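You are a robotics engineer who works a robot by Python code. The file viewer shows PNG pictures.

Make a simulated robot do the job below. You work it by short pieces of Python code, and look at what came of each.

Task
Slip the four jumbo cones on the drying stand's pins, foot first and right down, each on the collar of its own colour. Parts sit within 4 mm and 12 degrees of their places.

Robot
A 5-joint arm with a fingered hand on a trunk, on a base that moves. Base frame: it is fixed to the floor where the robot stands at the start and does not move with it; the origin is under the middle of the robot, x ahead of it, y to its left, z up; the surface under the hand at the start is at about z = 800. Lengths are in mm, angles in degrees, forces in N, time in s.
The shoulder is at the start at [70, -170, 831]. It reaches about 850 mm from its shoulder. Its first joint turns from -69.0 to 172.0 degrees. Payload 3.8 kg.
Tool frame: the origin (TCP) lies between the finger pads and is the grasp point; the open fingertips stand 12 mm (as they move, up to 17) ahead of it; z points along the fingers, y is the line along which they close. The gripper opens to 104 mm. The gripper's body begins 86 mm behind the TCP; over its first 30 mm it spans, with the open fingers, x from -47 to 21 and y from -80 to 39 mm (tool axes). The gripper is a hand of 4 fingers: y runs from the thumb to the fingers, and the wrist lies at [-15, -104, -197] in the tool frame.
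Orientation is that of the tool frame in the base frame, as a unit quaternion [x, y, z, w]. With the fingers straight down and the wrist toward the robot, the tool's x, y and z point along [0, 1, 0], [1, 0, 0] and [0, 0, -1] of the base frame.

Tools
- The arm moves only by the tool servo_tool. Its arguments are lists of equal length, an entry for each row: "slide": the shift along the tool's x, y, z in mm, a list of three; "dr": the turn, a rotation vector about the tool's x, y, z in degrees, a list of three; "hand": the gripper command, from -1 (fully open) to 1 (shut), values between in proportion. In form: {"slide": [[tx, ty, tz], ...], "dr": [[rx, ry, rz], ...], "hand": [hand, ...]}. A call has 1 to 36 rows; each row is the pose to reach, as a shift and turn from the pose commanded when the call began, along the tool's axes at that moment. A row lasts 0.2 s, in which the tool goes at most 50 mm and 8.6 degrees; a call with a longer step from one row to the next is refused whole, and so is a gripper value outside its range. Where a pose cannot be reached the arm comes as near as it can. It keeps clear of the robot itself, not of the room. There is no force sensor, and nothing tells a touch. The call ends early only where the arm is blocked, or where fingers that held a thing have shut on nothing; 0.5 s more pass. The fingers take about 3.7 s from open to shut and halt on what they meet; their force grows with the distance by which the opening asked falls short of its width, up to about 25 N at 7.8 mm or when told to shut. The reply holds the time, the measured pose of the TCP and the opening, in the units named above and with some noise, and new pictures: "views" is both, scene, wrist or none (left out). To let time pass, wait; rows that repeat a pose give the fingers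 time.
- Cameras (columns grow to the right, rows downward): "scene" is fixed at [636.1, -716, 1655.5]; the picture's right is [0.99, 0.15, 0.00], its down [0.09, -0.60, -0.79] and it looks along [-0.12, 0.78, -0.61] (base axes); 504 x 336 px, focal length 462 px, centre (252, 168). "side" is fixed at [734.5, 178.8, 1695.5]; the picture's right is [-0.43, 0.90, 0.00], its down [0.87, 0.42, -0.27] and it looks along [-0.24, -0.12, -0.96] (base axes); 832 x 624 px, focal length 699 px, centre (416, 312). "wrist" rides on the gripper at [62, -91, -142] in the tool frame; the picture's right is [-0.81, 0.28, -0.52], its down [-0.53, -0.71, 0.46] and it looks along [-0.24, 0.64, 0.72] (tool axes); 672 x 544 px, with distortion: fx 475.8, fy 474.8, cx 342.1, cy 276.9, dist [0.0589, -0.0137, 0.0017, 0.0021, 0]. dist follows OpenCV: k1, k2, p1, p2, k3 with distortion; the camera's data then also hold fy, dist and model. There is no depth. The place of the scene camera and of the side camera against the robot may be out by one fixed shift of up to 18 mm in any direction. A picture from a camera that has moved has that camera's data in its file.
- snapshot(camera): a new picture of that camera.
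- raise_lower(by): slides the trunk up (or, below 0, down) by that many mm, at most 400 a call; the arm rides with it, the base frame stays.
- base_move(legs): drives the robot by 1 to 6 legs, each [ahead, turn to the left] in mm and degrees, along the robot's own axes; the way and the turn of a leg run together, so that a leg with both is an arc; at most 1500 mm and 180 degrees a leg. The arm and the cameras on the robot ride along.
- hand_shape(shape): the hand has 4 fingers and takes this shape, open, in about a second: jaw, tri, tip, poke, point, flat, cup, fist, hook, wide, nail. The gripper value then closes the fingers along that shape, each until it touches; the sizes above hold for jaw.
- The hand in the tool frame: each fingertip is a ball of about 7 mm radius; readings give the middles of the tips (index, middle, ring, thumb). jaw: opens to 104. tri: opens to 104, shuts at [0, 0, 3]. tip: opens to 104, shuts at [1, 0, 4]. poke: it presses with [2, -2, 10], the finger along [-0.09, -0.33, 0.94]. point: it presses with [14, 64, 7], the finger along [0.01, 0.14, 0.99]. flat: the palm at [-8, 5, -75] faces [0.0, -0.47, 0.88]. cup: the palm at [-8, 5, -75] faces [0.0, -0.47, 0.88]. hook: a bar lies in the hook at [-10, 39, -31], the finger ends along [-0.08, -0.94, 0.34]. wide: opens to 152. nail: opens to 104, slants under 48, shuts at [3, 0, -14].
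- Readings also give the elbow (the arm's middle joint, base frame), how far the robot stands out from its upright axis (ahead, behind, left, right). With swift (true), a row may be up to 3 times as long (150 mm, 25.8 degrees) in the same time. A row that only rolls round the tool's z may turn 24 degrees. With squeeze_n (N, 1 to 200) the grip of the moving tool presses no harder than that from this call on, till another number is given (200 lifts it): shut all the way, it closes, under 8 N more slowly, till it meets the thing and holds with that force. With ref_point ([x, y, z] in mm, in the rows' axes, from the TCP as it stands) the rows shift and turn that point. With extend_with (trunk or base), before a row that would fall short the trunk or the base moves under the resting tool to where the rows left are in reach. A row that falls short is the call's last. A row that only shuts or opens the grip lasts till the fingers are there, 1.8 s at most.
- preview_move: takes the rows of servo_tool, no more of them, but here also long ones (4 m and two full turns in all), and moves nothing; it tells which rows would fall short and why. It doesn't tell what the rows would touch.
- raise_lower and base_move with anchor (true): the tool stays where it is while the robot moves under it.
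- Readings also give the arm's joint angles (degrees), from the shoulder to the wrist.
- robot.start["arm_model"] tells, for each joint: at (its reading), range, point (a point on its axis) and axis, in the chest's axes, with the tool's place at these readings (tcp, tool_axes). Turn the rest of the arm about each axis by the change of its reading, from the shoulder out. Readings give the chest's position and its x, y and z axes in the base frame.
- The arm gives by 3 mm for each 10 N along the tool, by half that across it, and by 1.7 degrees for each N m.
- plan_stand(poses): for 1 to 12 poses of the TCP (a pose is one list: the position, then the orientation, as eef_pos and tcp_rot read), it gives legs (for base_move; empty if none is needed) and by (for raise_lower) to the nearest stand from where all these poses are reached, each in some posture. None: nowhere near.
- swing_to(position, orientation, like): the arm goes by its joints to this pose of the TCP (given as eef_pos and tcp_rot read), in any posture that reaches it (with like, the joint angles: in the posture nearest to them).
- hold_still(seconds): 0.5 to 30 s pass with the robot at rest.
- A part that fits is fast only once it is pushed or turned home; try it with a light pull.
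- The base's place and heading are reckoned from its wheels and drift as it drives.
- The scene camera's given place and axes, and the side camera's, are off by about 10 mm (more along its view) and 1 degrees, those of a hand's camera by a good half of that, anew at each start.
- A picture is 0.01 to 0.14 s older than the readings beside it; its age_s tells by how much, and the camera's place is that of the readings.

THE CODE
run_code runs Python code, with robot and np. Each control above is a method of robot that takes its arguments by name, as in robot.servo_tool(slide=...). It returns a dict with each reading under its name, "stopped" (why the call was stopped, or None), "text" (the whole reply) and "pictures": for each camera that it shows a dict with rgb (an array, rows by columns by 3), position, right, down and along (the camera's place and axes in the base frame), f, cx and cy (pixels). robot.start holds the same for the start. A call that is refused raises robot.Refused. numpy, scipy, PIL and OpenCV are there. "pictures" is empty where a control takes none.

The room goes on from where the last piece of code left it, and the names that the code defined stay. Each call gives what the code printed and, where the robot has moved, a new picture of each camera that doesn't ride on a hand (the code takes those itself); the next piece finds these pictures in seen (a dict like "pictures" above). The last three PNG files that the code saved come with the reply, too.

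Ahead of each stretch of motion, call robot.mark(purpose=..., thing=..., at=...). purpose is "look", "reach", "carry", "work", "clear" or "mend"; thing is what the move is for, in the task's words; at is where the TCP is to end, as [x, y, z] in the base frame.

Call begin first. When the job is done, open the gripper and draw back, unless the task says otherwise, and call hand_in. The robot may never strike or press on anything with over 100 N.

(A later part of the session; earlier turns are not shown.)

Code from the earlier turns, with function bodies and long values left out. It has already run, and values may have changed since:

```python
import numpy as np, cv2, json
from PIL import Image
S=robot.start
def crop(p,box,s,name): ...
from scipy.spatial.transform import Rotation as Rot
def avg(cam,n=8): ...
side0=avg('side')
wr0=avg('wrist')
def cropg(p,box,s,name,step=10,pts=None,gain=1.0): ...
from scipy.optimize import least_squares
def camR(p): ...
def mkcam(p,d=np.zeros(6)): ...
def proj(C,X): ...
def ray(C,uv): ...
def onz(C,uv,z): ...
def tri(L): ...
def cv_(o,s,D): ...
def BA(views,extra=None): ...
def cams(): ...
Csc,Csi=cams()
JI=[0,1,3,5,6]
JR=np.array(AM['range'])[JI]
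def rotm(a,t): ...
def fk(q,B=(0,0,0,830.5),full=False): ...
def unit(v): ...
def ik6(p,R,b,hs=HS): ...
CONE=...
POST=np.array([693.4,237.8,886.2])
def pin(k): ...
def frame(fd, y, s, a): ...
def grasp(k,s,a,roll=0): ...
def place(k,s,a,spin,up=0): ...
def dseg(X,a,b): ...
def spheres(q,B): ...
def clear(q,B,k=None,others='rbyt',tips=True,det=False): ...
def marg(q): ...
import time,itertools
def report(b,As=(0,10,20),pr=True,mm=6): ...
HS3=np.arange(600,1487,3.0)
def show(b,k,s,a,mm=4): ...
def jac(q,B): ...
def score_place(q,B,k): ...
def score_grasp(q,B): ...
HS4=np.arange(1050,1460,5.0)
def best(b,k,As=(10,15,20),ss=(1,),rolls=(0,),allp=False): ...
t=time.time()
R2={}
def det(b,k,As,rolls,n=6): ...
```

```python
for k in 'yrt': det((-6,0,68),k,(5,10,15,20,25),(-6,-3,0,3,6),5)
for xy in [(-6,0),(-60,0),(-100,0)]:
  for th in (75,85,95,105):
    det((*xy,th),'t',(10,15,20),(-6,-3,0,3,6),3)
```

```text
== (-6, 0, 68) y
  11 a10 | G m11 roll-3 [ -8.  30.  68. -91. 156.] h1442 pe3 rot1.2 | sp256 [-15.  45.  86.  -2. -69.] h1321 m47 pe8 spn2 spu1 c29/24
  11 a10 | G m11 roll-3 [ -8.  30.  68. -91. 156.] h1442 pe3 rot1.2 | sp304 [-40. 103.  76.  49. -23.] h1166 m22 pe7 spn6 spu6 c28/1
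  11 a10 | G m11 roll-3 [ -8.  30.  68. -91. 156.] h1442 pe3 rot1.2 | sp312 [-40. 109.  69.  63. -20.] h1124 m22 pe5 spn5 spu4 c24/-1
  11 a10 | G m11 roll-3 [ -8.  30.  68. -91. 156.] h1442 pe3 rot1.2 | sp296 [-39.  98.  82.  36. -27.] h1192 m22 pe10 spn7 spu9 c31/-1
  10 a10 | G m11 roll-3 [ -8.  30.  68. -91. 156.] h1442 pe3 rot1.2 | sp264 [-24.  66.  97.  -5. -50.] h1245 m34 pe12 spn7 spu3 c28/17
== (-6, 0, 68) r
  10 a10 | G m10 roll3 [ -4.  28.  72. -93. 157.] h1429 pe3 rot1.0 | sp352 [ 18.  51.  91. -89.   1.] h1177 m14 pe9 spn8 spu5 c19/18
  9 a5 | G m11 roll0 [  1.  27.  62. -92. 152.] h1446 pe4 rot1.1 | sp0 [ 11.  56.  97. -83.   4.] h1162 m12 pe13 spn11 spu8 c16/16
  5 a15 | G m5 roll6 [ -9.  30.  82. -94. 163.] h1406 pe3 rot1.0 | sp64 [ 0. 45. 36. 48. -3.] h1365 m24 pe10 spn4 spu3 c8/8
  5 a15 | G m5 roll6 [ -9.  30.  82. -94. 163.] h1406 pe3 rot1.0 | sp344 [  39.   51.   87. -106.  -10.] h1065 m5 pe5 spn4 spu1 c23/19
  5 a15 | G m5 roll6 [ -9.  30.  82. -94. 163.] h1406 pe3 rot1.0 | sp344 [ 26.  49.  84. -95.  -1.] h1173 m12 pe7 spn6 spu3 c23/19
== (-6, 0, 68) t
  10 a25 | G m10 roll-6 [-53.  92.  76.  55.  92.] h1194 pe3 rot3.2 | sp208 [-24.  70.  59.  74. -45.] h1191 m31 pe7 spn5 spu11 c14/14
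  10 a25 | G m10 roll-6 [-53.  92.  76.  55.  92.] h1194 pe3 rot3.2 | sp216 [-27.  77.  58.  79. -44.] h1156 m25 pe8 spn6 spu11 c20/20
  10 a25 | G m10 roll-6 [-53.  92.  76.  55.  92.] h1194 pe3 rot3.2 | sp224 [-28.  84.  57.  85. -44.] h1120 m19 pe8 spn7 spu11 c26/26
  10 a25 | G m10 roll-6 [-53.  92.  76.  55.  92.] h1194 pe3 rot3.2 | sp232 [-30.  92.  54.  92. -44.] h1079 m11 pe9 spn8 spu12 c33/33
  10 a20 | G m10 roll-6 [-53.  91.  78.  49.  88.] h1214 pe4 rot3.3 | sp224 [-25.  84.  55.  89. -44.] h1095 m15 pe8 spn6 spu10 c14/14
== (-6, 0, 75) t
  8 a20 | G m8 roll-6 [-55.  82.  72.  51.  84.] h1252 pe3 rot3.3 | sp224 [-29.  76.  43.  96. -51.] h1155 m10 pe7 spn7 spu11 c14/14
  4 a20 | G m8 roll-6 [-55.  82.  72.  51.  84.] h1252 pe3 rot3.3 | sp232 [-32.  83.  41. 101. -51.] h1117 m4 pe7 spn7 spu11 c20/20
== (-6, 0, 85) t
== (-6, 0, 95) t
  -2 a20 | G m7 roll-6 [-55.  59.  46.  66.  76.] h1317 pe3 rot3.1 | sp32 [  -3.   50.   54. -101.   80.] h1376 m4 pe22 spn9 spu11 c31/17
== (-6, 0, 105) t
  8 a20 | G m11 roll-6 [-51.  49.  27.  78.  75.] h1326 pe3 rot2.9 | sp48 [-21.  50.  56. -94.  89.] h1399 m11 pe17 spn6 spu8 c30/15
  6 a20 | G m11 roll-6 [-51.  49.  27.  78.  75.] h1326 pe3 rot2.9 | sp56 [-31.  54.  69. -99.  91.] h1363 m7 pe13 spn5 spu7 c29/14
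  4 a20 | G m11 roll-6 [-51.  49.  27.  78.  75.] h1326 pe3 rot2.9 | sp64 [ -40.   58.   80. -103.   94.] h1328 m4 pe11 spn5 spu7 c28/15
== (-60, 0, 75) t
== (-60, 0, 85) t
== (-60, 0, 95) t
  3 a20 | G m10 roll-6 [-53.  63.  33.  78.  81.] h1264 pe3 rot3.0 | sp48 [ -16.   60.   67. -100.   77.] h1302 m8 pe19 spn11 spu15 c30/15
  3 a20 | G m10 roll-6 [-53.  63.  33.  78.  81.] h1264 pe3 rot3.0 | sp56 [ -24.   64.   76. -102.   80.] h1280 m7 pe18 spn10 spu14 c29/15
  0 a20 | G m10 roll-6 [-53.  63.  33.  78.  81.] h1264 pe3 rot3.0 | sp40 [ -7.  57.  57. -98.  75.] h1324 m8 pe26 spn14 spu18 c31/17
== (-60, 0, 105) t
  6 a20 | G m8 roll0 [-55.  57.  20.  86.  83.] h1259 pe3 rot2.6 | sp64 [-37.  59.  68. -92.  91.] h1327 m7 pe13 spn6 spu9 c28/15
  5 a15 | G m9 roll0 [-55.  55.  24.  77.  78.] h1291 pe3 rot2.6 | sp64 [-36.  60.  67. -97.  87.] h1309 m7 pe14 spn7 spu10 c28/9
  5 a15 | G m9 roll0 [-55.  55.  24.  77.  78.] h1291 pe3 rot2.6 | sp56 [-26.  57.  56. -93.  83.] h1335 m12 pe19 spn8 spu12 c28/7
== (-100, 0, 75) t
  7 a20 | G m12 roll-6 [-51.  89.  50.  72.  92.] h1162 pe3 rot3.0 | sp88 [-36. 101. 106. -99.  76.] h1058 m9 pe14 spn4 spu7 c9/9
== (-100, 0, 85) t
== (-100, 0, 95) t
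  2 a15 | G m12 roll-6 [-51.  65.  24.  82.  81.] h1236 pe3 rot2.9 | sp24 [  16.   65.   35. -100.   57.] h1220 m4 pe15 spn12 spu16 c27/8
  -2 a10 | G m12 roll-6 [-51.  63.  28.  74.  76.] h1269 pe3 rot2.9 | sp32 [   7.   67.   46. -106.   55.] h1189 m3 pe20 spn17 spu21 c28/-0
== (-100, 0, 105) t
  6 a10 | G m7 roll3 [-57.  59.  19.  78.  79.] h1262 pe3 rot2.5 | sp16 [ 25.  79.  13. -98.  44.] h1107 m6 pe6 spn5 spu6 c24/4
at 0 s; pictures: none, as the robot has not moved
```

```python
robot.mark(purpose='reach',thing='teal cone',at=[535,131,823])
r=robot.hand_shape(shape='tri'); print(r['text'])
side1=avg('side',4); scene1=avg('scene',4); wr1=avg('wrist',4)
cropg(side1,(130,80,400,360),3.6,'a.png',20,gain=1.5)
cropg(scene1,(220,100,360,230),7,'b.png',20,gain=1.5)
cropg(wr1,(200,120,672,544),2,'c.png',20,gain=2)
```

```text
t: 0.9
eef_pos: [596.8, -34.8, 1076.6]
tcp_rot: [0.707, 0.707, 0.001, 0.001]
width: 102.1
shape: tri
fingertips: [[9.1, 57.9, 3.3], [-9.5, 59.6, 4.3], [-25.4, -7.8, -49.8], [-0.3, -59.3, 1.9]]
joint angles: [127.0, -11.1, 0.0, 20.1, 0.0, -110.1, 11.1]
elbow: [315.7, -103.4, 1055.4]
trunk travel left (down, up): [-283.0, 657.0]
robot x, y, heading: [-6.0, 0.7, 0.1]
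stands out: [673.0, 272.0, 309.0, 309.0]
chest position: [-0.5, -0.4, 830.5]
chest axes: [[1.0, 0.0, 0.0], [0.0, 1.0, 0.0001], [0.0, -0.0001, 1.0]]
at 1 s; pictures: scene, side, a.png, b.png, c.png
```

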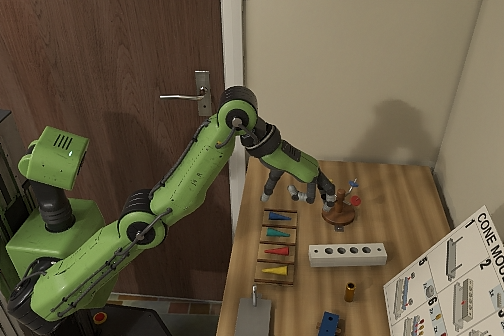

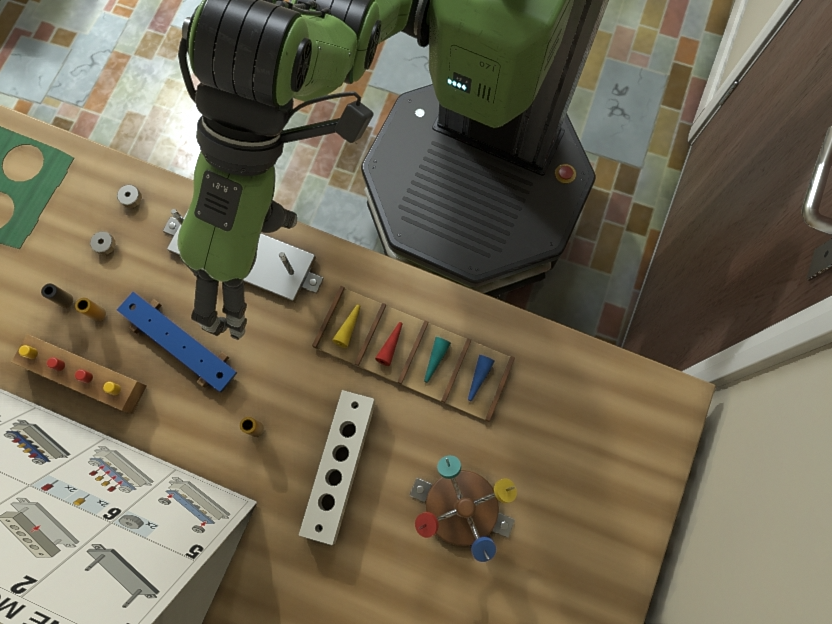

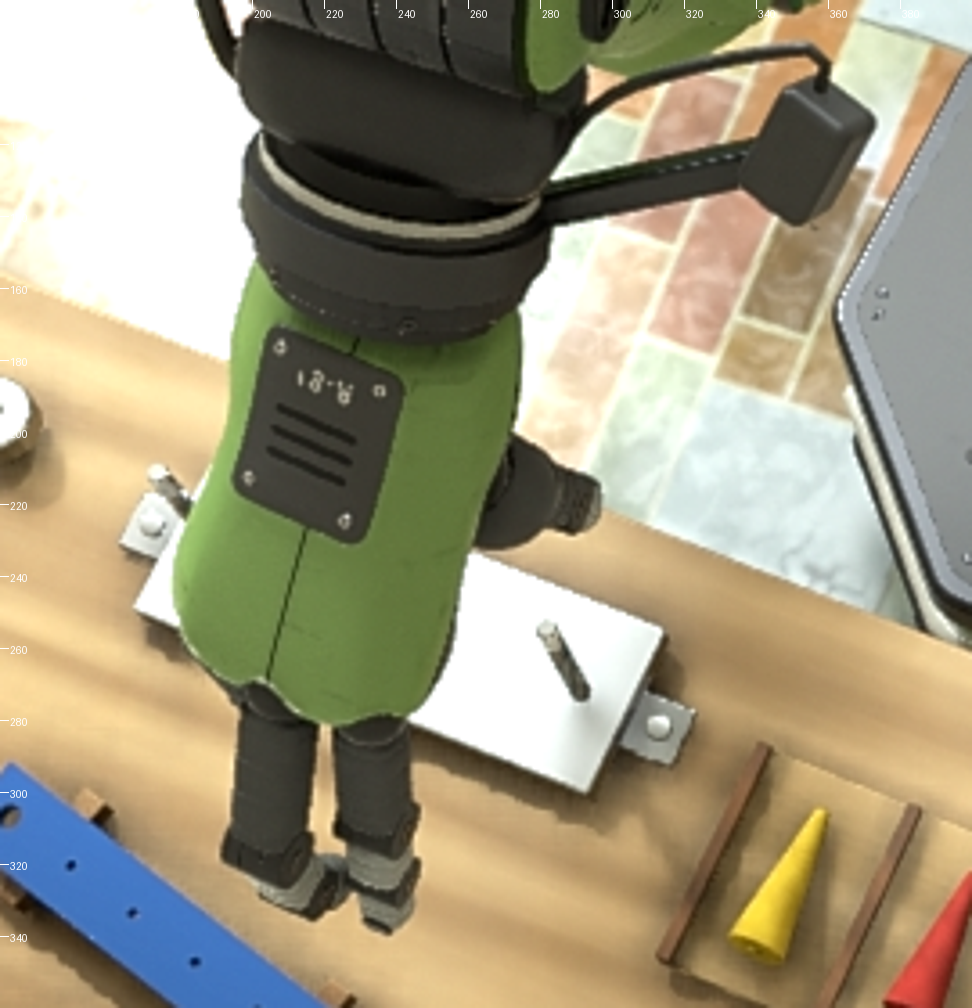

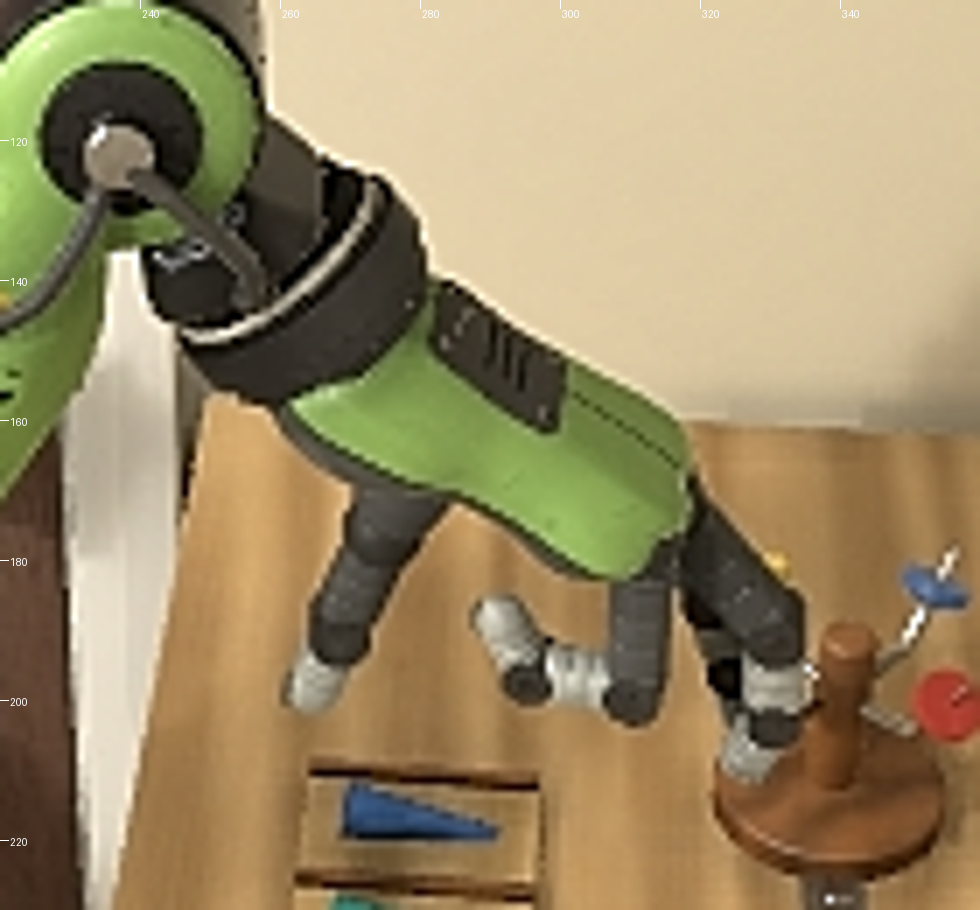

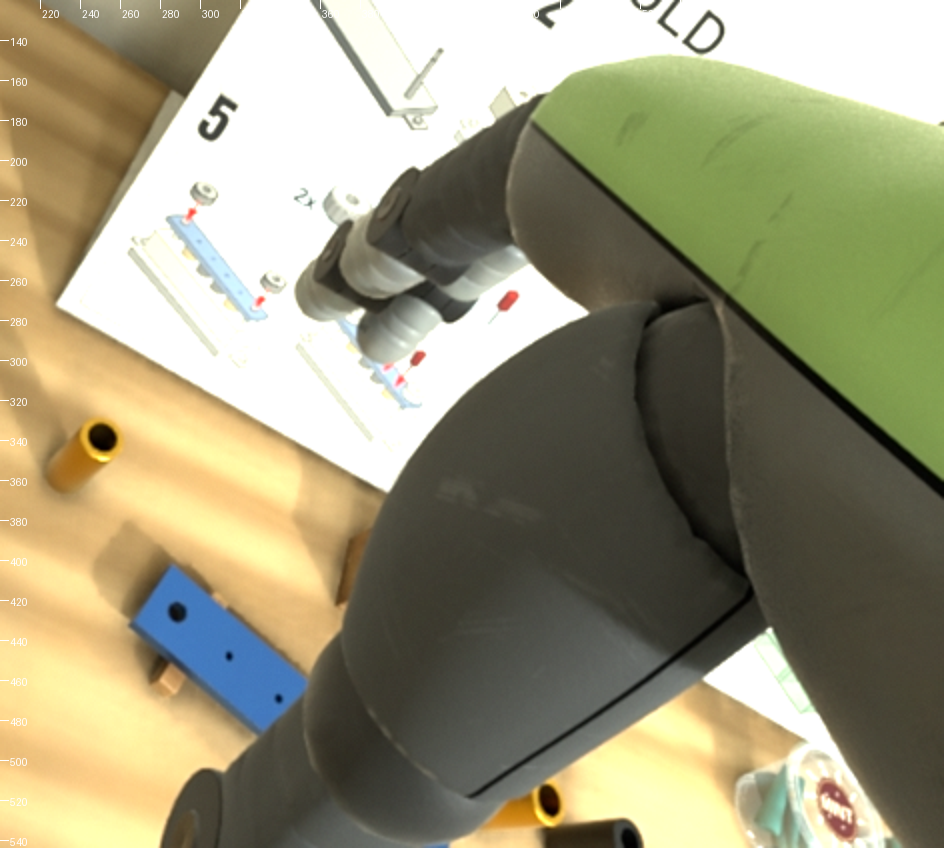

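```python
HSP=np.array([(9,22,3,8),(9,31,-15,10),(10,36,-36,11),(10,20,-72,15),(-9,22,4,8),(-11,34,-10,10),(-14,42,-32,11),(-12,20,-72,15),
(-25,-8,-50,8),(-30,8,-28,10),(-35,28,-26,10),(-33,18,-72,15),(0,-22,2,8),(0,-32,-20,11),(0,-38,-50,14),(2,-38,-80,18),(-12,3,-92,35),(-13,-25,-110,35),(-15,-58,-138,42),(-15,-104,-197,60),(64,-97,-149,21)],float)
def clear(q,B,k=None,others='rbyt',tips=True,det=False):
    X,r=spheres(q,B); o={}
    if not tips: m=np.ones(len(r),bool); m[[0,4,12]]=False; X=X[m];r=r[m]
    o['table']=(np.hypot(np.maximum(415-X[:,0],0),np.maximum(X[:,2]-806,0))-r).min()
    def box(lo,hi): return (np.linalg.norm(np.maximum(np.maximum(lo-X,X-hi),0),axis=1)-r).min()
    o['tray']=box(np.array([492,-25,800]),np.array([592,225,817]))
    o['wall']=min((465-X[:,1]-r).min(),(970-X[:,0]-r).min())
    o['block']=(dseg(X,np.array([635,65,818.]),np.array([790,92,818.]))-28-r).min()
    o['poster']=min((dseg(X,np.array([795,y,807.]),np.array([945,y,1063.]))-r).min() for y in (10,-40,-90,-140,-200,-260,-320))
    o['tube']=(dseg(X,np.array([716,-39,807.]),np.array([716,-39,850.]))-10-r).min()
    o['rod']=(dseg(X,np.array([495,-85,807.]),np.array([495,-85,880.]))-10-r).min()
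    o['post']=(dseg(X,POST-[0,0,80],POST-[0,0,5])-12-r).min()
    for j in 'rbyt':
        if j==k: continue
        P,d=pin(j); o['c'+j]=(dseg(X,P,P+d*2)-15-r).min()
        if j in others: o['cone'+j]=min((dseg(X,P,P+d*57)-4-r).min(),(dseg(X,P,P+d*30)-8-r).min())
        else: o['ly'+j]=(dseg(X,*CONE[j])-10-r).min()
    return o if det else min(o.values())
HS4=np.arange(900,1460,5.0)
for s,a in [(1,10),(1,15),(-1,10),(-1,15)]:
  print('s,a',s,a)
  for b in itertools.product((-200,-100,-6,80),(-150,0,120),range(40,121,10)):
    L=[]
    for sp in range(0,360,6):
        for q,h in ik6(*place('t',s,a,sp),b,HS4):
            m,pe,spn,spu=score_place(q,(*b,h),'t')
            if m<7 or pe>13: continue
            c=clear(q,(*b,h),'t',others='')
            if c>12: L.append((min(m,c-5),sp,q.round(0),round(h),round(m),round(pe),round(c)))
    G=[(round(score_grasp(q,(*b,h))[0]),round(h)) for q,h in ik6(*grasp('t',s,a),b,HS4)]
    if L: print(' ',b,len(L),max(L,key=lambda x:x[0])[1:],G)
```

```text
s,a 1 10
  (-200, -150, 110) 1 (72, array([-13.,  83.,  30., -71.,  52.]), 1031, 21, 12, 22) []
  (-200, 0, 90) 1 (60, array([ -5.,  84.,  59., -91.,  46.]), 1022, 16, 10, 22) []
  (-200, 0, 100) 1 (48, array([  2.,  78.,  30., -81.,  48.]), 1096, 19, 9, 25) []
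  (-200, 120, 80) 2 (48, array([  7.,  83.,  64., -97.,  37.]), 996, 11, 8, 25) []
  (-200, 120, 90) 2 (36, array([  7.,  74.,  32., -84.,  47.]), 1142, 18, 9, 28) []
  (-200, 120, 100) 1 (30, array([ 21.,  92.,  11., -79.,  29.]), 970, 7, 5, 29) []
  (-100, -150, 110) 1 (48, array([   5.,   79.,   38., -100.,   47.]), 1066, 8, 8, 25) [(9, 1239)]
  (-6, 120, 110) 1 (60, array([-45.,  46.,  65., -96.,  98.]), 1380, 7, 12, 21) [(-6, 1341)]
s,a 1 15
  (-200, -150, 100) 1 (78, array([-13.,  88.,  53., -77.,  51.]), 996, 29, 12, 25) []
  (-200, -150, 110) 1 (66, array([ -2.,  84.,  26., -70.,  47.]), 1017, 20, 8, 27) []
  (-200, 0, 80) 1 (78, array([-11.,  93.,  80., -85.,  49.]), 962, 22, 11, 25) []
  (-200, 0, 90) 2 (54, array([  6.,  83.,  57., -91.,  42.]), 1012, 16, 8, 27) []
  (-200, 0, 100) 3 (42, array([ 18.,  89.,  31., -87.,  33.]), 955, 21, 6, 28) []
  (-200, 120, 80) 1 (48, array([ 20.,  88.,  66., -97.,  26.]), 906, 12, 6, 27) []
  (-200, 120, 90) 3 (30, array([ 16.,  74.,  26., -82.,  46.]), 1140, 15, 8, 30) []
  (-200, 120, 100) 1 (30, array([ 27.,  98.,  16., -82.,  24.]), 910, 12, 5, 30) []
  (-100, -150, 110) 2 (48, array([  4.,  73.,  36., -94.,  56.]), 1146, 14, 12, 27) [(1, 1193)]
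  (-6, 120, 100) 1 (54, array([-40.,  52.,  74., -99.,  95.]), 1375, 8, 11, 27) [(2, 1332)]
  (80, -150, 80) 4 (240, array([-30.,  87.,  63.,  82., -51.]), 1115, 21, 9, 23) [(12, 1238)]
  (80, -150, 90) 3 (240, array([-36.,  76.,  48.,  90., -60.]), 1197, 16, 9, 23) [(5, 1298)]
  (80, -150, 100) 2 (234, array([-32.,  63.,  27.,  99., -64.]), 1252, 9, 11, 15) [(4, 1347)]
  (80, 0, 60) 2 (240, array([-24.,  99.,  76.,  87., -45.]), 1018, 15, 9, 23) [(10, 1217)]
  (80, 0, 70) 1 (234, array([-38.,  81.,  66.,  86., -62.]), 1173, 13, 13, 15) [(5, 1276)]
  (80, 120, 50) 1 (234, array([-28.,  96.,  76.,  92., -51.]), 1041, 10, 11, 15) [(4, 1237)]
s,a -1 10
  (-200, -150, 110) 1 (312, array([  -2.,   81.,   26.,  -80., -145.]), 992, 15, 9, 13) []
  (-200, 0, 100) 2 (288, array([  12.,   75.,   26.,  -91., -145.]), 1065, 15, 7, 32) []
  (-200, 120, 90) 1 (276, array([  17.,   70.,   27.,  -93., -145.]), 1123, 14, 8, 27) []
  (-6, 120, 110) 1 (312, array([-46.,  43.,  67., -97., -91.]), 1337, 7, 10, 13) []
s,a -1 15
  (-200, -150, 110) 1 (312, array([  -1.,   77.,   25.,  -77., -145.]), 1048, 14, 11, 19) []
  (-200, 0, 100) 1 (288, array([  14.,   71.,   22.,  -85., -145.]), 1122, 11, 9, 34) []
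  (-200, 120, 90) 2 (270, array([  26.,   73.,   24.,  -96., -153.]), 1095, 11, 6, 27) []
  (-6, 120, 100) 2 (300, array([ -32.,   44.,   65.,  -96., -103.]), 1375, 11, 12, 27) []
  (80, 120, 110) 1 (300, array([-35.,  33.,  63., -98., -93.]), 1426, 9, 12, 27) []
at 1 s; pictures: none, as the robot has not moved
```

```python
HS4=np.arange(1000,1475,5.0)
def best(b,k,As=(10,15,20),ss=(1,),rolls=(0,),allp=False,oth=None,dsp=8):
    out=[]; oth={'t':'','b':'t','r':'tb','y':'tbr'}[k] if oth is None else oth
    for s in ss:
      for a in As:
        G=[]
        for ro in rolls:
            for q,h in ik6(*grasp(k,s,a,ro),b,HS4):
                m,pe,rot=score_grasp(q,(*b,h))
                if m>2: G.append((min(m,14)-abs(ro)*.4,ro,q,h,pe,rot))
        if not G: continue
        g=max(G,key=lambda x:x[0])
        for sp in range(0,360,dsp):
            for q,h in ik6(*place(k,s,a,sp),b,HS4):
                m,pe,spn,spu=score_place(q,(*b,h),k)
                if m<2: continue
                c=clear(q,(*b,h),k,others=oth)
                if c<8: continue
                out.append((min(m,g[0],14,c-6)-max(pe-10,0)*.5,s,a,g,sp,q,h,m,pe,spn,spu,c))
    out.sort(key=lambda x:-x[0])
    return out if allp else (out[0] if out else None)
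t=time.time(); R3={}
for b in itertools.product((-6,20,45,70),(-240,-180,-120,-60,0),range(62,98,4)):
    R3[b]={}
    for k in 'tryb':
        R3[b][k]=best(b,k,(14,18) if k=='t' else (4,10,16),rolls=(-5,0,5),dsp=4 if k in 'tr' else 8)
        if R3[b][k] is None: break
    if time.time()-t>250: break
print(time.time()-t)
for b,o in R3.items():
    sc=[round(o[k][0]) if o.get(k) else -99 for k in 'tryb']
    if min(sc)>0: print(b,sc)
```

```text
29.418402671813965
(-6, -240, 86) [4, 6, 9, 12]
(-6, -240, 90) [8, 8, 6, 14]
(-6, -240, 94) [11, 4, 1, 14]
(-6, -180, 82) [8, 4, 5, 14]
(-6, -180, 86) [11, 7, 4, 14]
(-6, -120, 74) [8, 3, 9, 14]
(-6, -120, 78) [11, 6, 6, 14]
(-6, -60, 70) [11, 5, 5, 14]
(-6, -60, 74) [11, 7, 8, 14]
(-6, 0, 66) [10, 9, 13, 13]
(-6, 0, 70) [8, 9, 9, 12]
(20, -240, 90) [14, 6, 5, 14]
(20, -180, 82) [14, 2, 1, 14]
(20, -60, 74) [10, 4, 4, 13]
(20, 0, 66) [9, 4, 10, 13]
(20, 0, 70) [7, 5, 6, 11]
(45, -60, 74) [9, 3, 5, 13]
at 1 s; pictures: none, as the robot has not moved
```

```python
def det(b,k,As,rolls,n=6,dsp=4):
    o=best(b,k,As,rolls=rolls,allp=True,dsp=dsp); print('==',b,k)
    for sc,s,a,g,sp,q,h,m,pe,spn,spu,c in o[:n]:
        dd=clear(q,(*b,h),k,others={'t':'','b':'t','r':'tb','y':'tbr'}[k],det=True)
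        print('  %.0f a%d | G m%.0f roll%d %s h%d pe%.0f rot%.1f | sp%d %s h%d m%.0f pe%.0f spn%.0f spu%.0f c%.0f %s'%(sc,a,g[0],g[1],g[2].round(0),g[3],g[4],g[5],sp,q.round(0),h,m,pe,spn,spu,c,min(dd,key=dd.get)))
b=(-6,0,66.5)
det(b,'t',(14,16,18,20),(-6,-3,0,3,6),12)
for k in 'bry': det(b,k,(4,8,12,16),(-6,-3,0,3,6),14)
```

```text
== (-6, 0, 66.5) t
  10 a20 | G m10 roll-6 [-53.  93.  80.  48.  89.] h1205 pe4 rot3.3 | sp220 [-23.  82.  58.  85. -43.] h1100 m20 pe8 spn6 spu10 c16 tube
  10 a20 | G m10 roll-6 [-53.  93.  80.  48.  89.] h1205 pe4 rot3.3 | sp224 [-23.  86.  57.  88. -42.] h1076 m16 pe8 spn6 spu10 c19 block
  10 a20 | G m10 roll-6 [-53.  93.  80.  48.  89.] h1205 pe4 rot3.3 | sp228 [-23.  90.  56.  92. -41.] h1048 m12 pe8 spn6 spu9 c22 block
  10 a18 | G m10 roll-6 [-53.  92.  81.  45.  87.] h1213 pe4 rot3.4 | sp228 [-20.  89.  55.  94. -40.] h1034 m11 pe8 spn6 spu9 c17 block
  8 a18 | G m10 roll-6 [-53.  92.  81.  45.  87.] h1213 pe4 rot3.4 | sp224 [-21.  85.  57.  90. -42.] h1065 m15 pe8 spn6 spu9 c14 block
  8 a20 | G m10 roll-6 [-53.  93.  80.  48.  89.] h1205 pe4 rot3.3 | sp232 [-21.  94.  54.  96. -39.] h1012 m8 pe8 spn7 spu9 c26 block
  6 a16 | G m9 roll-6 [-53.  92.  82.  43.  85.] h1220 pe4 rot3.5 | sp228 [-18.  89.  54.  95. -40.] h1018 m10 pe7 spn6 spu8 c12 block
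  4 a18 | G m10 roll-6 [-53.  92.  81.  45.  87.] h1213 pe4 rot3.4 | sp220 [-21.  81.  58.  86. -44.] h1091 m19 pe7 spn5 spu9 c10 tube
  3 a16 | G m9 roll-6 [-53.  92.  82.  43.  85.] h1220 pe4 rot3.5 | sp224 [-19.  85.  56.  91. -42.] h1053 m14 pe7 spn5 spu9 c9 block
== (-6, 0, 66.5) b
  13 a16 | G m13 roll0 [-52. 104.  87.  36.  97.] h1185 pe4 rot3.4 | sp296 [ 27.  37.  82. -77. -53.] h1205 m33 pe5 spn2 spu0 c36 post
  13 a16 | G m13 roll0 [-52. 104.  87.  36.  97.] h1185 pe4 rot3.4 | sp300 [ 22.  34.  72. -61. -51.] h1301 m47 pe5 spn2 spu1 c36 post
  13 a16 | G m13 roll0 [-52. 104.  87.  36.  97.] h1185 pe4 rot3.4 | sp304 [ 22.  31.  56. -43. -53.] h1387 m49 pe5 spn2 spu1 c34 cy
  13 a16 | G m13 roll0 [-52. 104.  87.  36.  97.] h1185 pe4 rot3.4 | sp336 [-44. 116.  81.   9.  46.] h1159 m18 pe10 spn5 spu1 c27 cy
  13 a16 | G m13 roll0 [-52. 104.  87.  36.  97.] h1185 pe4 rot3.4 | sp340 [-42. 115.  79.  16.  44.] h1146 m21 pe9 spn5 spu0 c26 cy
  13 a16 | G m13 roll0 [-52. 104.  87.  36.  97.] h1185 pe4 rot3.4 | sp344 [-40. 113.  76.  22.  42.] h1131 m23 pe8 spn4 spu1 c25 cy
  13 a16 | G m13 roll0 [-52. 104.  87.  36.  97.] h1185 pe4 rot3.4 | sp348 [-37. 113.  73.  30.  41.] h1111 m25 pe6 spn4 spu2 c24 cy
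  13 a16 | G m13 roll0 [-52. 104.  87.  36.  97.] h1185 pe4 rot3.4 | sp352 [-35. 113.  70.  37.  41.] h1085 m26 pe6 spn4 spu3 c24 cy
  13 a16 | G m13 roll0 [-52. 104.  87.  36.  97.] h1185 pe4 rot3.4 | sp356 [-32. 114.  65.  46.  42.] h1045 m25 pe5 spn3 spu4 c24 cy
  13 a12 | G m13 roll-3 [-51. 100.  90.  30.  91.] h1196 pe5 rot3.9 | sp0 [-27. 114.  63.  52.  40.] h1001 m26 pe5 spn3 spu4 c22 cy
  13 a12 | G m13 roll-3 [-51. 100.  90.  30.  91.] h1196 pe5 rot3.9 | sp296 [ 28.  39.  88. -80. -55.] h1162 m29 pe5 spn2 spu0 c34 cy
  13 a12 | G m13 roll-3 [-51. 100.  90.  30.  91.] h1196 pe5 rot3.9 | sp300 [ 21.  36.  79. -64. -52.] h1261 m43 pe5 spn2 spu1 c32 cy
  13 a12 | G m13 roll-3 [-51. 100.  90.  30.  91.] h1196 pe5 rot3.9 | sp304 [ 19.  33.  67. -49. -53.] h1342 m55 pe5 spn2 spu1 c30 cy
  13 a12 | G m13 roll-3 [-51. 100.  90.  30.  91.] h1196 pe5 rot3.9 | sp308 [ 23.  29.  44. -28. -57.] h1431 m36 pe6 spn2 spu1 c28 cy
== (-6, 0, 66.5) r
  12 a8 | G m12 roll6 [ -1.  26.  64. -85. 155.] h1460 pe4 rot1.0 | sp356 [ 20.  52.  95. -89.  -3.] h1142 m14 pe8 spn8 spu5 c19 cb
  11 a8 | G m12 roll6 [ -1.  26.  64. -85. 155.] h1460 pe4 rot1.0 | sp0 [ 13.  52.  96. -81.   2.] h1178 m14 pe12 spn11 spu8 c19 cb
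  10 a4 | G m13 roll3 [  3.  26.  57. -86. 150.] h1466 pe4 rot1.1 | sp4 [ 11.  56. 100. -81.   2.] h1145 m11 pe14 spn12 spu9 c18 conet
  8 a12 | G m8 roll6 [ -6.  29.  78. -93. 158.] h1417 pe3 rot1.0 | sp352 [ 21.  49.  90. -89.  -1.] h1175 m15 pe8 spn8 spu5 c21 cb
  8 a12 | G m8 roll6 [ -6.  29.  78. -93. 158.] h1417 pe3 rot1.0 | sp356 [ 15.  49.  90. -81.   3.] h1213 m16 pe11 spn11 spu7 c21 cb
  5 a12 | G m8 roll6 [ -6.  29.  78. -93. 158.] h1417 pe3 rot1.0 | sp0 [ 10.  50.  90. -74.   6.] h1234 m13 pe16 spn16 spu11 c22 cb
  4 a4 | G m13 roll3 [  3.  26.  57. -86. 150.] h1466 pe4 rot1.1 | sp0 [ 18.  55. 100. -89.  -4.] h1112 m13 pe9 spn8 spu5 c10 rod
  3 a16 | G m3 roll6 [ -10.   31.   89. -100.  162.] h1373 pe3 rot1.0 | sp348 [ 22.  46.  84. -87.   1.] h1211 m17 pe8 spn8 spu5 c24 cb
  3 a16 | G m3 roll6 [ -10.   31.   89. -100.  162.] h1373 pe3 rot1.0 | sp352 [ 17.  46.  83. -79.   5.] h1249 m19 pe10 spn11 spu7 c24 cb
  2 a16 | G m3 roll6 [ -10.   31.   89. -100.  162.] h1373 pe3 rot1.0 | sp64 [-2. 47. 44. 43. -1.] h1348 m32 pe11 spn5 spu3 c15 conet
  2 a8 | G m12 roll6 [ -1.  26.  64. -85. 155.] h1460 pe4 rot1.0 | sp4 [  8.  53.  96. -75.   6.] h1197 m6 pe19 spn17 spu13 c20 conet
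  2 a16 | G m3 roll6 [ -10.   31.   89. -100.  162.] h1373 pe3 rot1.0 | sp24 [-16.  67.  96. -41.  32.] h1242 m36 pe11 spn6 spu2 c13 conet
  1 a16 | G m3 roll6 [ -10.   31.   89. -100.  162.] h1373 pe3 rot1.0 | sp60 [-1. 45. 43. 40. -2.] h1369 m31 pe12 spn5 spu3 c13 conet
  1 a16 | G m3 roll6 [ -10.   31.   89. -100.  162.] h1373 pe3 rot1.0 | sp56 [ 1. 43. 41. 37. -4.] h1390 m28 pe13 spn6 spu3 c11 conet
== (-6, 0, 66.5) y
  14 a8 | G m14 roll0 [ -4.  28.  61. -84. 154.] h1469 pe4 rot1.1 | sp252 [ -7.  34.  71.   8. -82.] h1372 m54 pe9 spn1 spu1 c27 conet
  14 a8 | G m14 roll0 [ -4.  28.  61. -84. 154.] h1469 pe4 rot1.1 | sp256 [-16.  49.  92.  -5. -67.] h1281 m42 pe8 spn2 spu1 c25 conet
  14 a8 | G m14 roll0 [ -4.  28.  61. -84. 154.] h1469 pe4 rot1.1 | sp260 [-20.  61.  99.  -8. -56.] h1237 m36 pe10 spn5 spu1 c23 conet
  12 a8 | G m14 roll0 [ -4.  28.  61. -84. 154.] h1469 pe4 rot1.1 | sp264 [-24.  68. 100.  -5. -49.] h1220 m34 pe14 spn9 spu4 c20 conet
  11 a12 | G m11 roll0 [-10.  30.  74. -91. 158.] h1433 pe3 rot1.1 | sp252 [ -9.  37.  78.  -1. -77.] h1357 m53 pe8 spn1 spu1 c30 conet
  11 a12 | G m11 roll0 [-10.  30.  74. -91. 158.] h1433 pe3 rot1.1 | sp256 [-18.  57. 100. -15. -57.] h1243 m35 pe9 spn5 spu0 c27 conet
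  8 a8 | G m14 roll0 [ -4.  28.  61. -84. 154.] h1469 pe4 rot1.1 | sp248 [  7.  25.  38.  30. -92.] h1455 m24 pe21 spn2 spu3 c30 conet
  8 a12 | G m11 roll0 [-10.  30.  74. -91. 158.] h1433 pe3 rot1.1 | sp260 [-23.  68. 104. -14. -46.] h1215 m31 pe16 spn11 spu1 c26 conet
  7 a16 | G m7 roll0 [-14.  33.  84. -97. 162.] h1395 pe3 rot1.1 | sp252 [-14.  48.  97. -18. -62.] h1277 m38 pe8 spn3 spu0 c32 conet
  7 a16 | G m7 roll0 [-14.  33.  84. -97. 162.] h1395 pe3 rot1.1 | sp300 [-41. 107.  82.  39. -18.] h1176 m20 pe10 spn8 spu8 c13 conet
  7 a16 | G m7 roll0 [-14.  33.  84. -97. 162.] h1395 pe3 rot1.1 | sp320 [-40. 121.  60.  79. -11.] h1045 m20 pe6 spn5 spu2 c13 conet
  7 a16 | G m7 roll0 [-14.  33.  84. -97. 162.] h1395 pe3 rot1.1 | sp304 [-42. 109.  78.  46. -17.] h1163 m20 pe8 spn7 spu6 c13 conet
  6 a4 | G m6 roll-6 [ -2.  29.  63. -95. 149.] h1440 pe4 rot1.3 | sp252 [ -6.  34.  68.  14. -85.] h1373 m54 pe10 spn1 spu1 c25 conet
  6 a4 | G m6 roll-6 [ -2.  29.  63. -95. 149.] h1440 pe4 rot1.3 | sp256 [-14.  45.  86.   3. -73.] h1300 m47 pe8 spn2 spu1 c22 conet
at 1 s; pictures: none, as the robot has not moved
```

```python
for ro in(-6,-3,0,3,6):
    p,R=grasp('t',1,18,ro); print(ro,R[:,1],[(q.round(0),round(h)) for q,h in ik6(p,R,b,HS4)])
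ST={}
def upd(r):
    ST['p']=np.array(r['eef_pos'],float); ST['R']=Rot.from_quat(r['tcp_rot']).as_matrix(); ST['q']=np.array(r['joint angles'])[JI]
    c=r['chest position']; ax=np.array(r['chest axes']); ST['B']=np.array([c[0],c[1],np.degrees(np.arctan2(ax[0,1],ax[0,0])),c[2]]); ST['ax']=ax
    ST['w']=r['width']; ST['tips']=np.array(r['fingertips']); ST['r']={k:v for k,v in r.items() if k!='pictures'}
upd(r)
def ikw(q0,B,p,R=None,W=None,axis=None,reg=0.0,qr=None):
    # position exact; R with weights W (3x3 acting on world rotvec in deg) or axis=(tool vec, world vec)
    def f(q):
        pp,RR=fk(q,B); o=[pp-p]
        if R is not None: o.append(W@np.degrees(Rot.from_matrix(RR@R.T).as_rotvec()))
        if axis is not None: o.append(np.degrees(RR@axis[0]-axis[1])*(axis[2] if len(axis)>2 else 0.3))
        o.append(reg*(q-(q0 if qr is None else qr)))
        return np.concatenate(o)
    return least_squares(f,np.clip(q0,JR[:,0]+3.1,JR[:,1]-3.1),bounds=(JR[:,0]+3,JR[:,1]-3)).x
Bt=(*b,1205)
pg,Rg=grasp('t',1,18,-2); q=np.array([-53,92,81,45,87.])
for dz in(0,20,50,100,150):
    q=ikw(q,Bt,pg+[0,0,dz],Rg,np.eye(3)*.1); pp,RR=fk(q,Bt); print(dz,q,pp,np.degrees(Rot.from_matrix(RR@Rg.T).as_rotvec()),clear(q,Bt,others=''))
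qpre=q
for th in range(0,70,10): print(th,fk(qpre,(-6,0,th,1205))[0],{k:round(v) for k,v in clear(qpre,(-6,0,th,1205),det=True,others='').items() if v<120})
for t in np.linspace(0,1,9):
    q=ST['q']+(qpre-ST['q'])*t; pp,RR,pts,_=fk(q,(0,0,0,1205),True); print(q.round(0),pp.round(0),pts[3].round(0),pts[2].round(0),round(clear(q,(0,0,0,1205))))
```

```text
-6 [-0.03  0.99  0.1 ] [(array([-53.,  92.,  81.,  45.,  87.]), 1213)]
-3 [-0.03  1.    0.05] [(array([-55.,  95.,  81.,  44.,  89.]), 1215)]
0 [-0.04  1.    0.  ] [(array([-56.,  97.,  82.,  43.,  91.]), 1216)]
3 [-0.05  1.   -0.05] [(array([-58., 100.,  82.,  42.,  93.]), 1218)]
6 [-0.05  0.99 -0.1 ] [(array([-60., 103.,  82.,  42.,  95.]), 1220)]
0 [-54.77  96.25  79.8   47.74  90.43] [535.34 131.12 819.21] [0.37 2.05 1.11] -8.0
20 [-53.95  97.19  77.09  54.76  92.29] [535.34 131.12 839.2 ] [1.03 5.74 3.12] 7.481497972563375
50 [-52.49  98.43  73.68  63.94  94.98] [535.35 131.13 869.19] [ 1.83 10.6   5.85] 31.09956203709676
100 [-49.55 100.28  69.27  76.76  99.44] [535.37 131.14 919.18] [ 2.67 17.41  9.96] 64.81002680287403
150 [-45.92 101.98  66.04  87.33 104.13] [535.38 131.15 969.18] [ 3.02 22.93 13.72] 96.84447499809423
0 [ 330.15 -444.18  969.18] {}
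10 [ 402.17 -379.06  969.18] {}
20 [ 461.8  -302.43  969.18] {}
30 [ 507.21 -216.6   969.18] {}
40 [ 537.02 -124.19  969.18] {'rod': 81}
50 [550.34 -28.01 969.18] {'rod': 88}
60 [546.75  69.02 969.18] {'ct': 120}
[ 127.  -11.   20. -110.   11.] [ 597.  -36. 1451.] [ 493.  -51. 1648.] [ 318. -104. 1429.] 320
[105.   3.  26. -85.  23.] [ 762. -179. 1316.] [ 621. -202. 1488.] [ 389. -187. 1324.] 168
[ 84.  17.  32. -61.  34.] [ 822. -369. 1151.] [ 653. -346. 1295.] [ 396. -270. 1199.] 118
[ 62.  31.  37. -36.  46.] [ 772. -556. 1025.] [ 593. -472. 1130.] [ 340. -346. 1096.] 172
[ 41.  45.  43. -11.  58.] [ 670. -683.  984.] [ 482. -573. 1034.] [ 247. -411. 1043.] 154
[19. 60. 49. 13. 69.] [ 584. -711.  998.] [ 371. -642. 1015.] [ 154. -462. 1052.] 151
[-3. 74. 55. 38. 81.] [ 524. -648. 1005.] [ 306. -676. 1046.] [  95. -495. 1109.] 173
[-24.  88.  60.  63.  92.] [ 448. -540.  981.] [ 300. -675. 1080.] [  92. -509. 1181.] 154
[-46. 102.  66.  87. 104.] [ 336. -444.  969.] [ 334. -641. 1076.] [ 141. -502. 1233.] 152
at 1 s; pictures: none, as the robot has not moved
```

```python
from scipy.optimize import minimize
Rt0=Rot.from_quat(S['tcp_rot']).as_matrix()
CT=dict(c=Rt0.T@(wr0['position']-np.array(S['eef_pos'])),R=Rt0.T@camR(wr0)); print(CT)
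def wcam(p,R):
    C=mkcam(wr0); C['c']=p+R@CT['c']; C['R']=R@CT['R']; return C
HM=np.array([(672,180),(540,148),(490,155),(465,172),(400,210),(340,270),(300,330),(290,400),(310,470),(360,544),(672,544)],np.float32)
def vis(p,R,X):
    C=wcam(p,R); 
    if (X-C['c'])@C['R'][:,2]<20: return False
    uv=proj(C,X); return bool(8<uv[0]<664 and 8<uv[1]<536 and cv2.pointPolygonTest(HM,(float(uv[0]),float(uv[1])),False)<0)
def bez(qa,qb,x,n):
    t=np.linspace(0,1,n)[:,None]; return qa+(qb-qa)*t+3*t*(1-t)**2*x[:5]+3*t*t*(1-t)*x[5:]
def optpath(qa,qb,B,cl=None,lam=2.5,n=17):
    def f(x):
        Q=bez(qa,qb,x,n); P=np.array([fk(q,B)[0] for q in Q])
        o=[np.diff(P,axis=0).ravel(),lam*np.diff(Q,axis=0).ravel(),20*np.maximum(0,JR[:,0]+4-Q).ravel(),20*np.maximum(0,Q-JR[:,1]+4).ravel()]
        if cl: o.append([8*max(0,cl(q,t)) for q,t in zip(Q,np.linspace(0,1,n))])
        return np.concatenate(o)
    return least_squares(f,np.zeros(10),diff_step=None,max_nfev=40).x
Bt=(*b,1212)
qpre=ikw(qpre,Bt,pg+[0,0,70],Rg,np.eye(3)*.1)
x=optpath(ST['q'],qpre,Bt); QP=bez(ST['q'],qpre,x,21)
for i,q in enumerate(QP):
    p,R=fk(q,Bt); print(i,q.round(0),fk(q,(0,0,0,1212))[0].round(0),p.round(0),round(clear(q,Bt,others='')),round(min(clear(q,(0,0,th,1212),others='') for th in range(0,67,11))),[k for k in 'yrtb' if vis(p,R,pin(k)[0])],[k for k in 'yrtb' if vis(p,R,CONE[k][0]) and vis(p,R,CONE[k][1])])
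```

```text
{'c': array([  62.  ,  -89.6 , -142.05]), 'R': array([[-0.81, -0.53, -0.24],
       [ 0.28, -0.72,  0.64],
       [-0.52,  0.45,  0.73]])}
0 [ 127.  -11.   20. -110.   11.] [ 597.  -36. 1458.] [ 265.  534. 1458.] -117 -114 [] []
1 [ 114.  -10.   42. -111.   14.] [ 634.  -40. 1441.] [ 284.  565. 1441.] -142 -139 [] []
2 [ 102.   -8.   60. -109.   18.] [ 662.  -59. 1414.] [ 312.  584. 1414.] -154 -151 [] []
3 [  91.   -5.   75. -105.   22.] [ 682.  -87. 1382.] [ 346.  591. 1382.] -156 -153 [] []
4 [ 80.  -2.  87. -99.  26.] [ 695. -122. 1349.] [ 383.  588. 1349.] -151 -148 [] []
5 [ 70.   2.  97. -92.  31.] [ 700. -159. 1318.] [ 419.  578. 1318.] -139 -135 [] []
6 [ 61.   7. 104. -83.  35.] [ 699. -196. 1289.] [ 452.  563. 1289.] -121 -117 [] []
7 [ 52.  12. 109. -73.  40.] [ 693. -229. 1265.] [ 480.  544. 1265.] -100 -95 [] []
8 [ 44.  17. 112. -61.  45.] [ 684. -255. 1242.] [ 501.  525. 1242.] -79 -74 [] []
9 [ 35.  23. 114. -50.  51.] [ 673. -275. 1218.] [ 515.  507. 1218.] -60 -55 [] []
10 [ 28.  29. 113. -37.  56.] [ 661. -289. 1191.] [ 522.  491. 1191.] -43 -38 [] []
11 [ 20.  36. 112. -24.  61.] [ 646. -298. 1160.] [ 525.  474. 1160.] -26 -21 [] []
12 [ 12.  42. 109. -11.  66.] [ 628. -307. 1123.] [ 526.  454. 1123.] -6 -2 [] []
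13 [  5.  49. 105.   1.  71.] [ 604. -316. 1081.] [ 525.  428. 1081.] 18 23 [] []
14 [ -2.  56. 101.  14.  75.] [ 574. -328. 1039.] [ 524.  396. 1039.] 48 53 ['y'] []
15 [-10.  63.  96.  25.  80.] [ 538. -345.  998.] [525. 355. 998.] 85 80 [] []
16 [-18.  71.  91.  36.  84.] [ 496. -365.  963.] [526. 309. 963.] 82 74 [] []
17 [-26.  78.  86.  46.  88.] [ 452. -387.  935.] [529. 260. 935.] 76 65 [] []
18 [-34.  85.  81.  55.  91.] [ 409. -409.  916.] [532. 212. 916.] 67 63 [] []
19 [-43.  92.  76.  62.  94.] [ 370. -429.  902.] [535. 168. 902.] 55 47 [] []
20 [-52.  99.  72.  68.  96.] [ 336. -444.  889.] [535. 131. 889.] 49 36 [] []
at 1 s; pictures: none, as the robot has not moved
```

```python
rng=np.random.default_rng(0); L=[]
for i in range(60000):
    q=rng.uniform([-50,30,60,-100,11],[40,100,135,60,96]); p,R=fk(q,Bt)
    if not(960<p[2]<1150 and p[1]<300): continue
    if not all(vis(p,R,pin(k)[0]) for k in 'yrtb'): continue
    nc=sum(vis(p,R,CONE[k][0]) and vis(p,R,CONE[k][1]) for k in 'yrtb')
    cost=np.linalg.norm(p-fk(qpre,Bt)[0])+2*np.linalg.norm(q-qpre)+2*np.linalg.norm(q-ST['q'])
    L.append((cost,nc,q,p))
L.sort(key=lambda x:x[0])
for nc in range(5):
    for c,n,q,p in [l for l in L if l[1]==nc][:4]: print(round(c),n,q.round(0),p.round(0),wcam(*fk(q,Bt))['c'].round(0),fk(q,(0,0,0,1212))[0].round(0))
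```

```text
821 0 [-26.  91.  68.  37.  73.] [728. 227. 971.] [ 647.   85. 1044.] [ 501. -582.  971.]
827 0 [-25.  90.  64.  52.  54.] [714. 213. 978.] [ 664.   49. 1030.] [ 483. -575.  978.]
862 0 [-25.  89.  70.  50.  24.] [693. 239. 971.] [671.  63. 995.] [ 497. -546.  971.]
864 0 [-21.  83.  73.  40.  25.] [707. 252. 964.] [657.  80. 973.] [ 515. -553.  964.]
at 1 s; pictures: none, as the robot has not moved
```

```python
def simview(p,R,z=815):
    C=wcam(p,R); u,v=np.meshgrid(np.arange(0,672,2)+.5,np.arange(0,544,2)+.5); d=ray(C,np.c_[u.ravel(),v.ravel()])
    X=C['c']+d*((z-C['c'][2])/d[:,2])[:,None]; uv=proj(Csi,X).reshape(*u.shape,2).astype(np.float32)
    im=cv2.remap(side0['rgb'],uv[...,0],uv[...,1],cv2.INTER_LINEAR); cv2.fillPoly(im,[(HM/2).astype(np.int32)],(30,30,30)); return im
ims=[];q=qpre
for dz in(200,130,70,30):
    q=ikw(q,Bt,pg+[0,0,dz],Rg,np.eye(3)*.1); ims.append(simview(*fk(q,Bt))); print(q)
Image.fromarray(np.vstack([np.hstack(ims[:2]),np.hstack(ims[2:])])).save('a.png')
qM=ikw(qpre,Bt,pg+[0,0,140],Rg,np.eye(3)*.1)
B0=(0,0,0,1212)
x=optpath(ST['q'],qM,B0,cl=lambda q,t:80-clear(q,B0),lam=1.5); QP=bez(ST['q'],qM,x,15)
for q in QP:
    pp,RR,pts,_=fk(q,B0,True); print(q.round(0),pp.round(0),pts[3].round(0),pts[2].round(0),round(clear(q,B0)))
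```

```text
[-42.18 103.36  64.02  94.95 108.43]
[-47.97 101.07  67.66  81.86 101.56]
[-51.79  98.93  72.4   67.53  96.13]
[-53.81  97.32  76.72  55.74  92.56]
[ 127.  -11.   20. -110.   11.] [ 597.  -36. 1458.] [ 493.  -51. 1655.] [ 318. -104. 1436.] 320
[ 106.  -10.   57. -111.   15.] [ 640.  -38. 1436.] [ 490.  -79. 1597.] [ 382. -110. 1335.] 286
[  88.   -7.   84. -106.   20.] [ 659.  -76. 1395.] [ 473. -124. 1509.] [ 408. -131. 1231.] 276
[ 72.  -1. 104. -97.  28.] [ 662. -132. 1354.] [ 450. -165. 1418.] [ 402. -164. 1137.] 212
[ 58.   6. 117. -83.  36.] [ 651. -186. 1322.] [ 428. -196. 1338.] [ 372. -208. 1059.] 177
[ 45.  15. 123. -67.  46.] [ 635. -226. 1299.] [ 413. -225. 1272.] [ 324. -259. 1003.] 155
[ 34.  25. 124. -48.  56.] [ 621. -247. 1277.] [ 406. -256. 1216.] [ 267. -314.  974.] 162
[ 24.  36. 121. -28.  66.] [ 610. -257. 1244.] [ 403. -296. 1166.] [ 208. -368.  972.] 202
[ 14.  47. 115.  -7.  76.] [ 596. -267. 1195.] [ 400. -348. 1122.] [ 155. -417.  993.] 225
[  5.  58. 107.  13.  85.] [ 571. -287. 1135.] [ 390. -410. 1086.] [ 114. -457. 1034.] 218
[-5. 68. 98. 33. 92.] [ 531. -319. 1078.] [ 374. -477. 1065.] [  89. -485. 1085.] 201
[-14.  79.  88.  51.  98.] [ 481. -360. 1034.] [ 354. -541. 1062.] [  82. -502. 1139.] 202
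[-24.  88.  79.  66. 102.] [ 429. -398. 1006.] [ 338. -592. 1072.] [  91. -509. 1187.] 179
[-35.  95.  72.  77. 104.] [ 380. -428.  985.] [ 331. -624. 1080.] [ 112. -507. 1221.] 170
[-47. 101.  67.  84. 103.] [ 336. -444.  959.] [ 329. -637. 1071.] [ 139. -502. 1236.] 143
at 1 s; pictures: a.png
```

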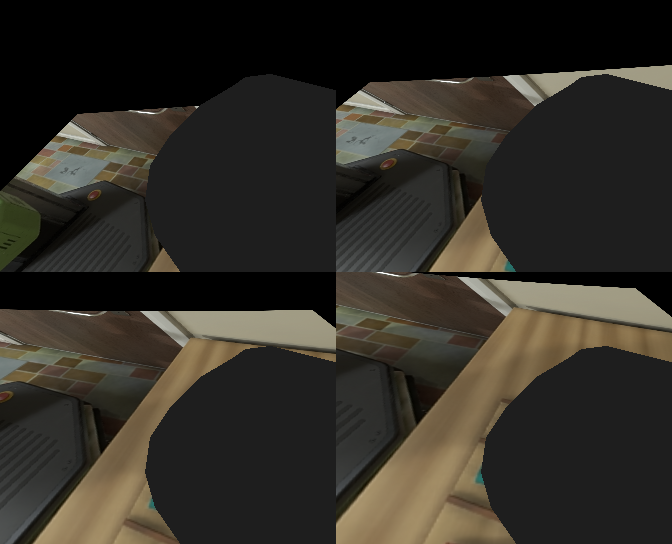

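```python
ims=[];q=qpre
for off in[(110,-70,120),(80,-60,100),(45,-20,55),(18,0,28)]:
    q=ikw(q,Bt,pg+off,Rg,np.eye(3)*.1); pp,RR=fk(q,Bt); ims.append(simview(pp,RR)); print(q,np.degrees(Rot.from_matrix(RR@Rg.T).as_rotvec()),[round(clear(q,(0,0,th,1212),others='')) for th in range(0,67,6)])
Image.fromarray(np.vstack([np.hstack(ims[:2]),np.hstack(ims[2:])])).save('a.png')
```

```text
[-52.33  98.76  45.35  85.26  94.32] [1.   4.49 2.32] [140, 120, 119, 119, 119, 119, 119, 119, 116, 81, 87, 79]
[-52.77  97.76  52.04  82.32  93.87] [1.72 7.87 4.07] [121, 102, 99, 99, 99, 99, 99, 99, 98, 68, 68, 62]
[-53.17  97.87  66.06  65.67  93.28] [1.11 5.56 2.96] [72, 54, 54, 54, 54, 54, 54, 54, 54, 38, 24, 35]
[-53.66  97.58  75.02  54.26  92.39] [0.64 3.46 1.87] [46, 27, 26, 26, 26, 26, 26, 26, 17, 10, 8, 12]
at 1 s; pictures: a.png
```

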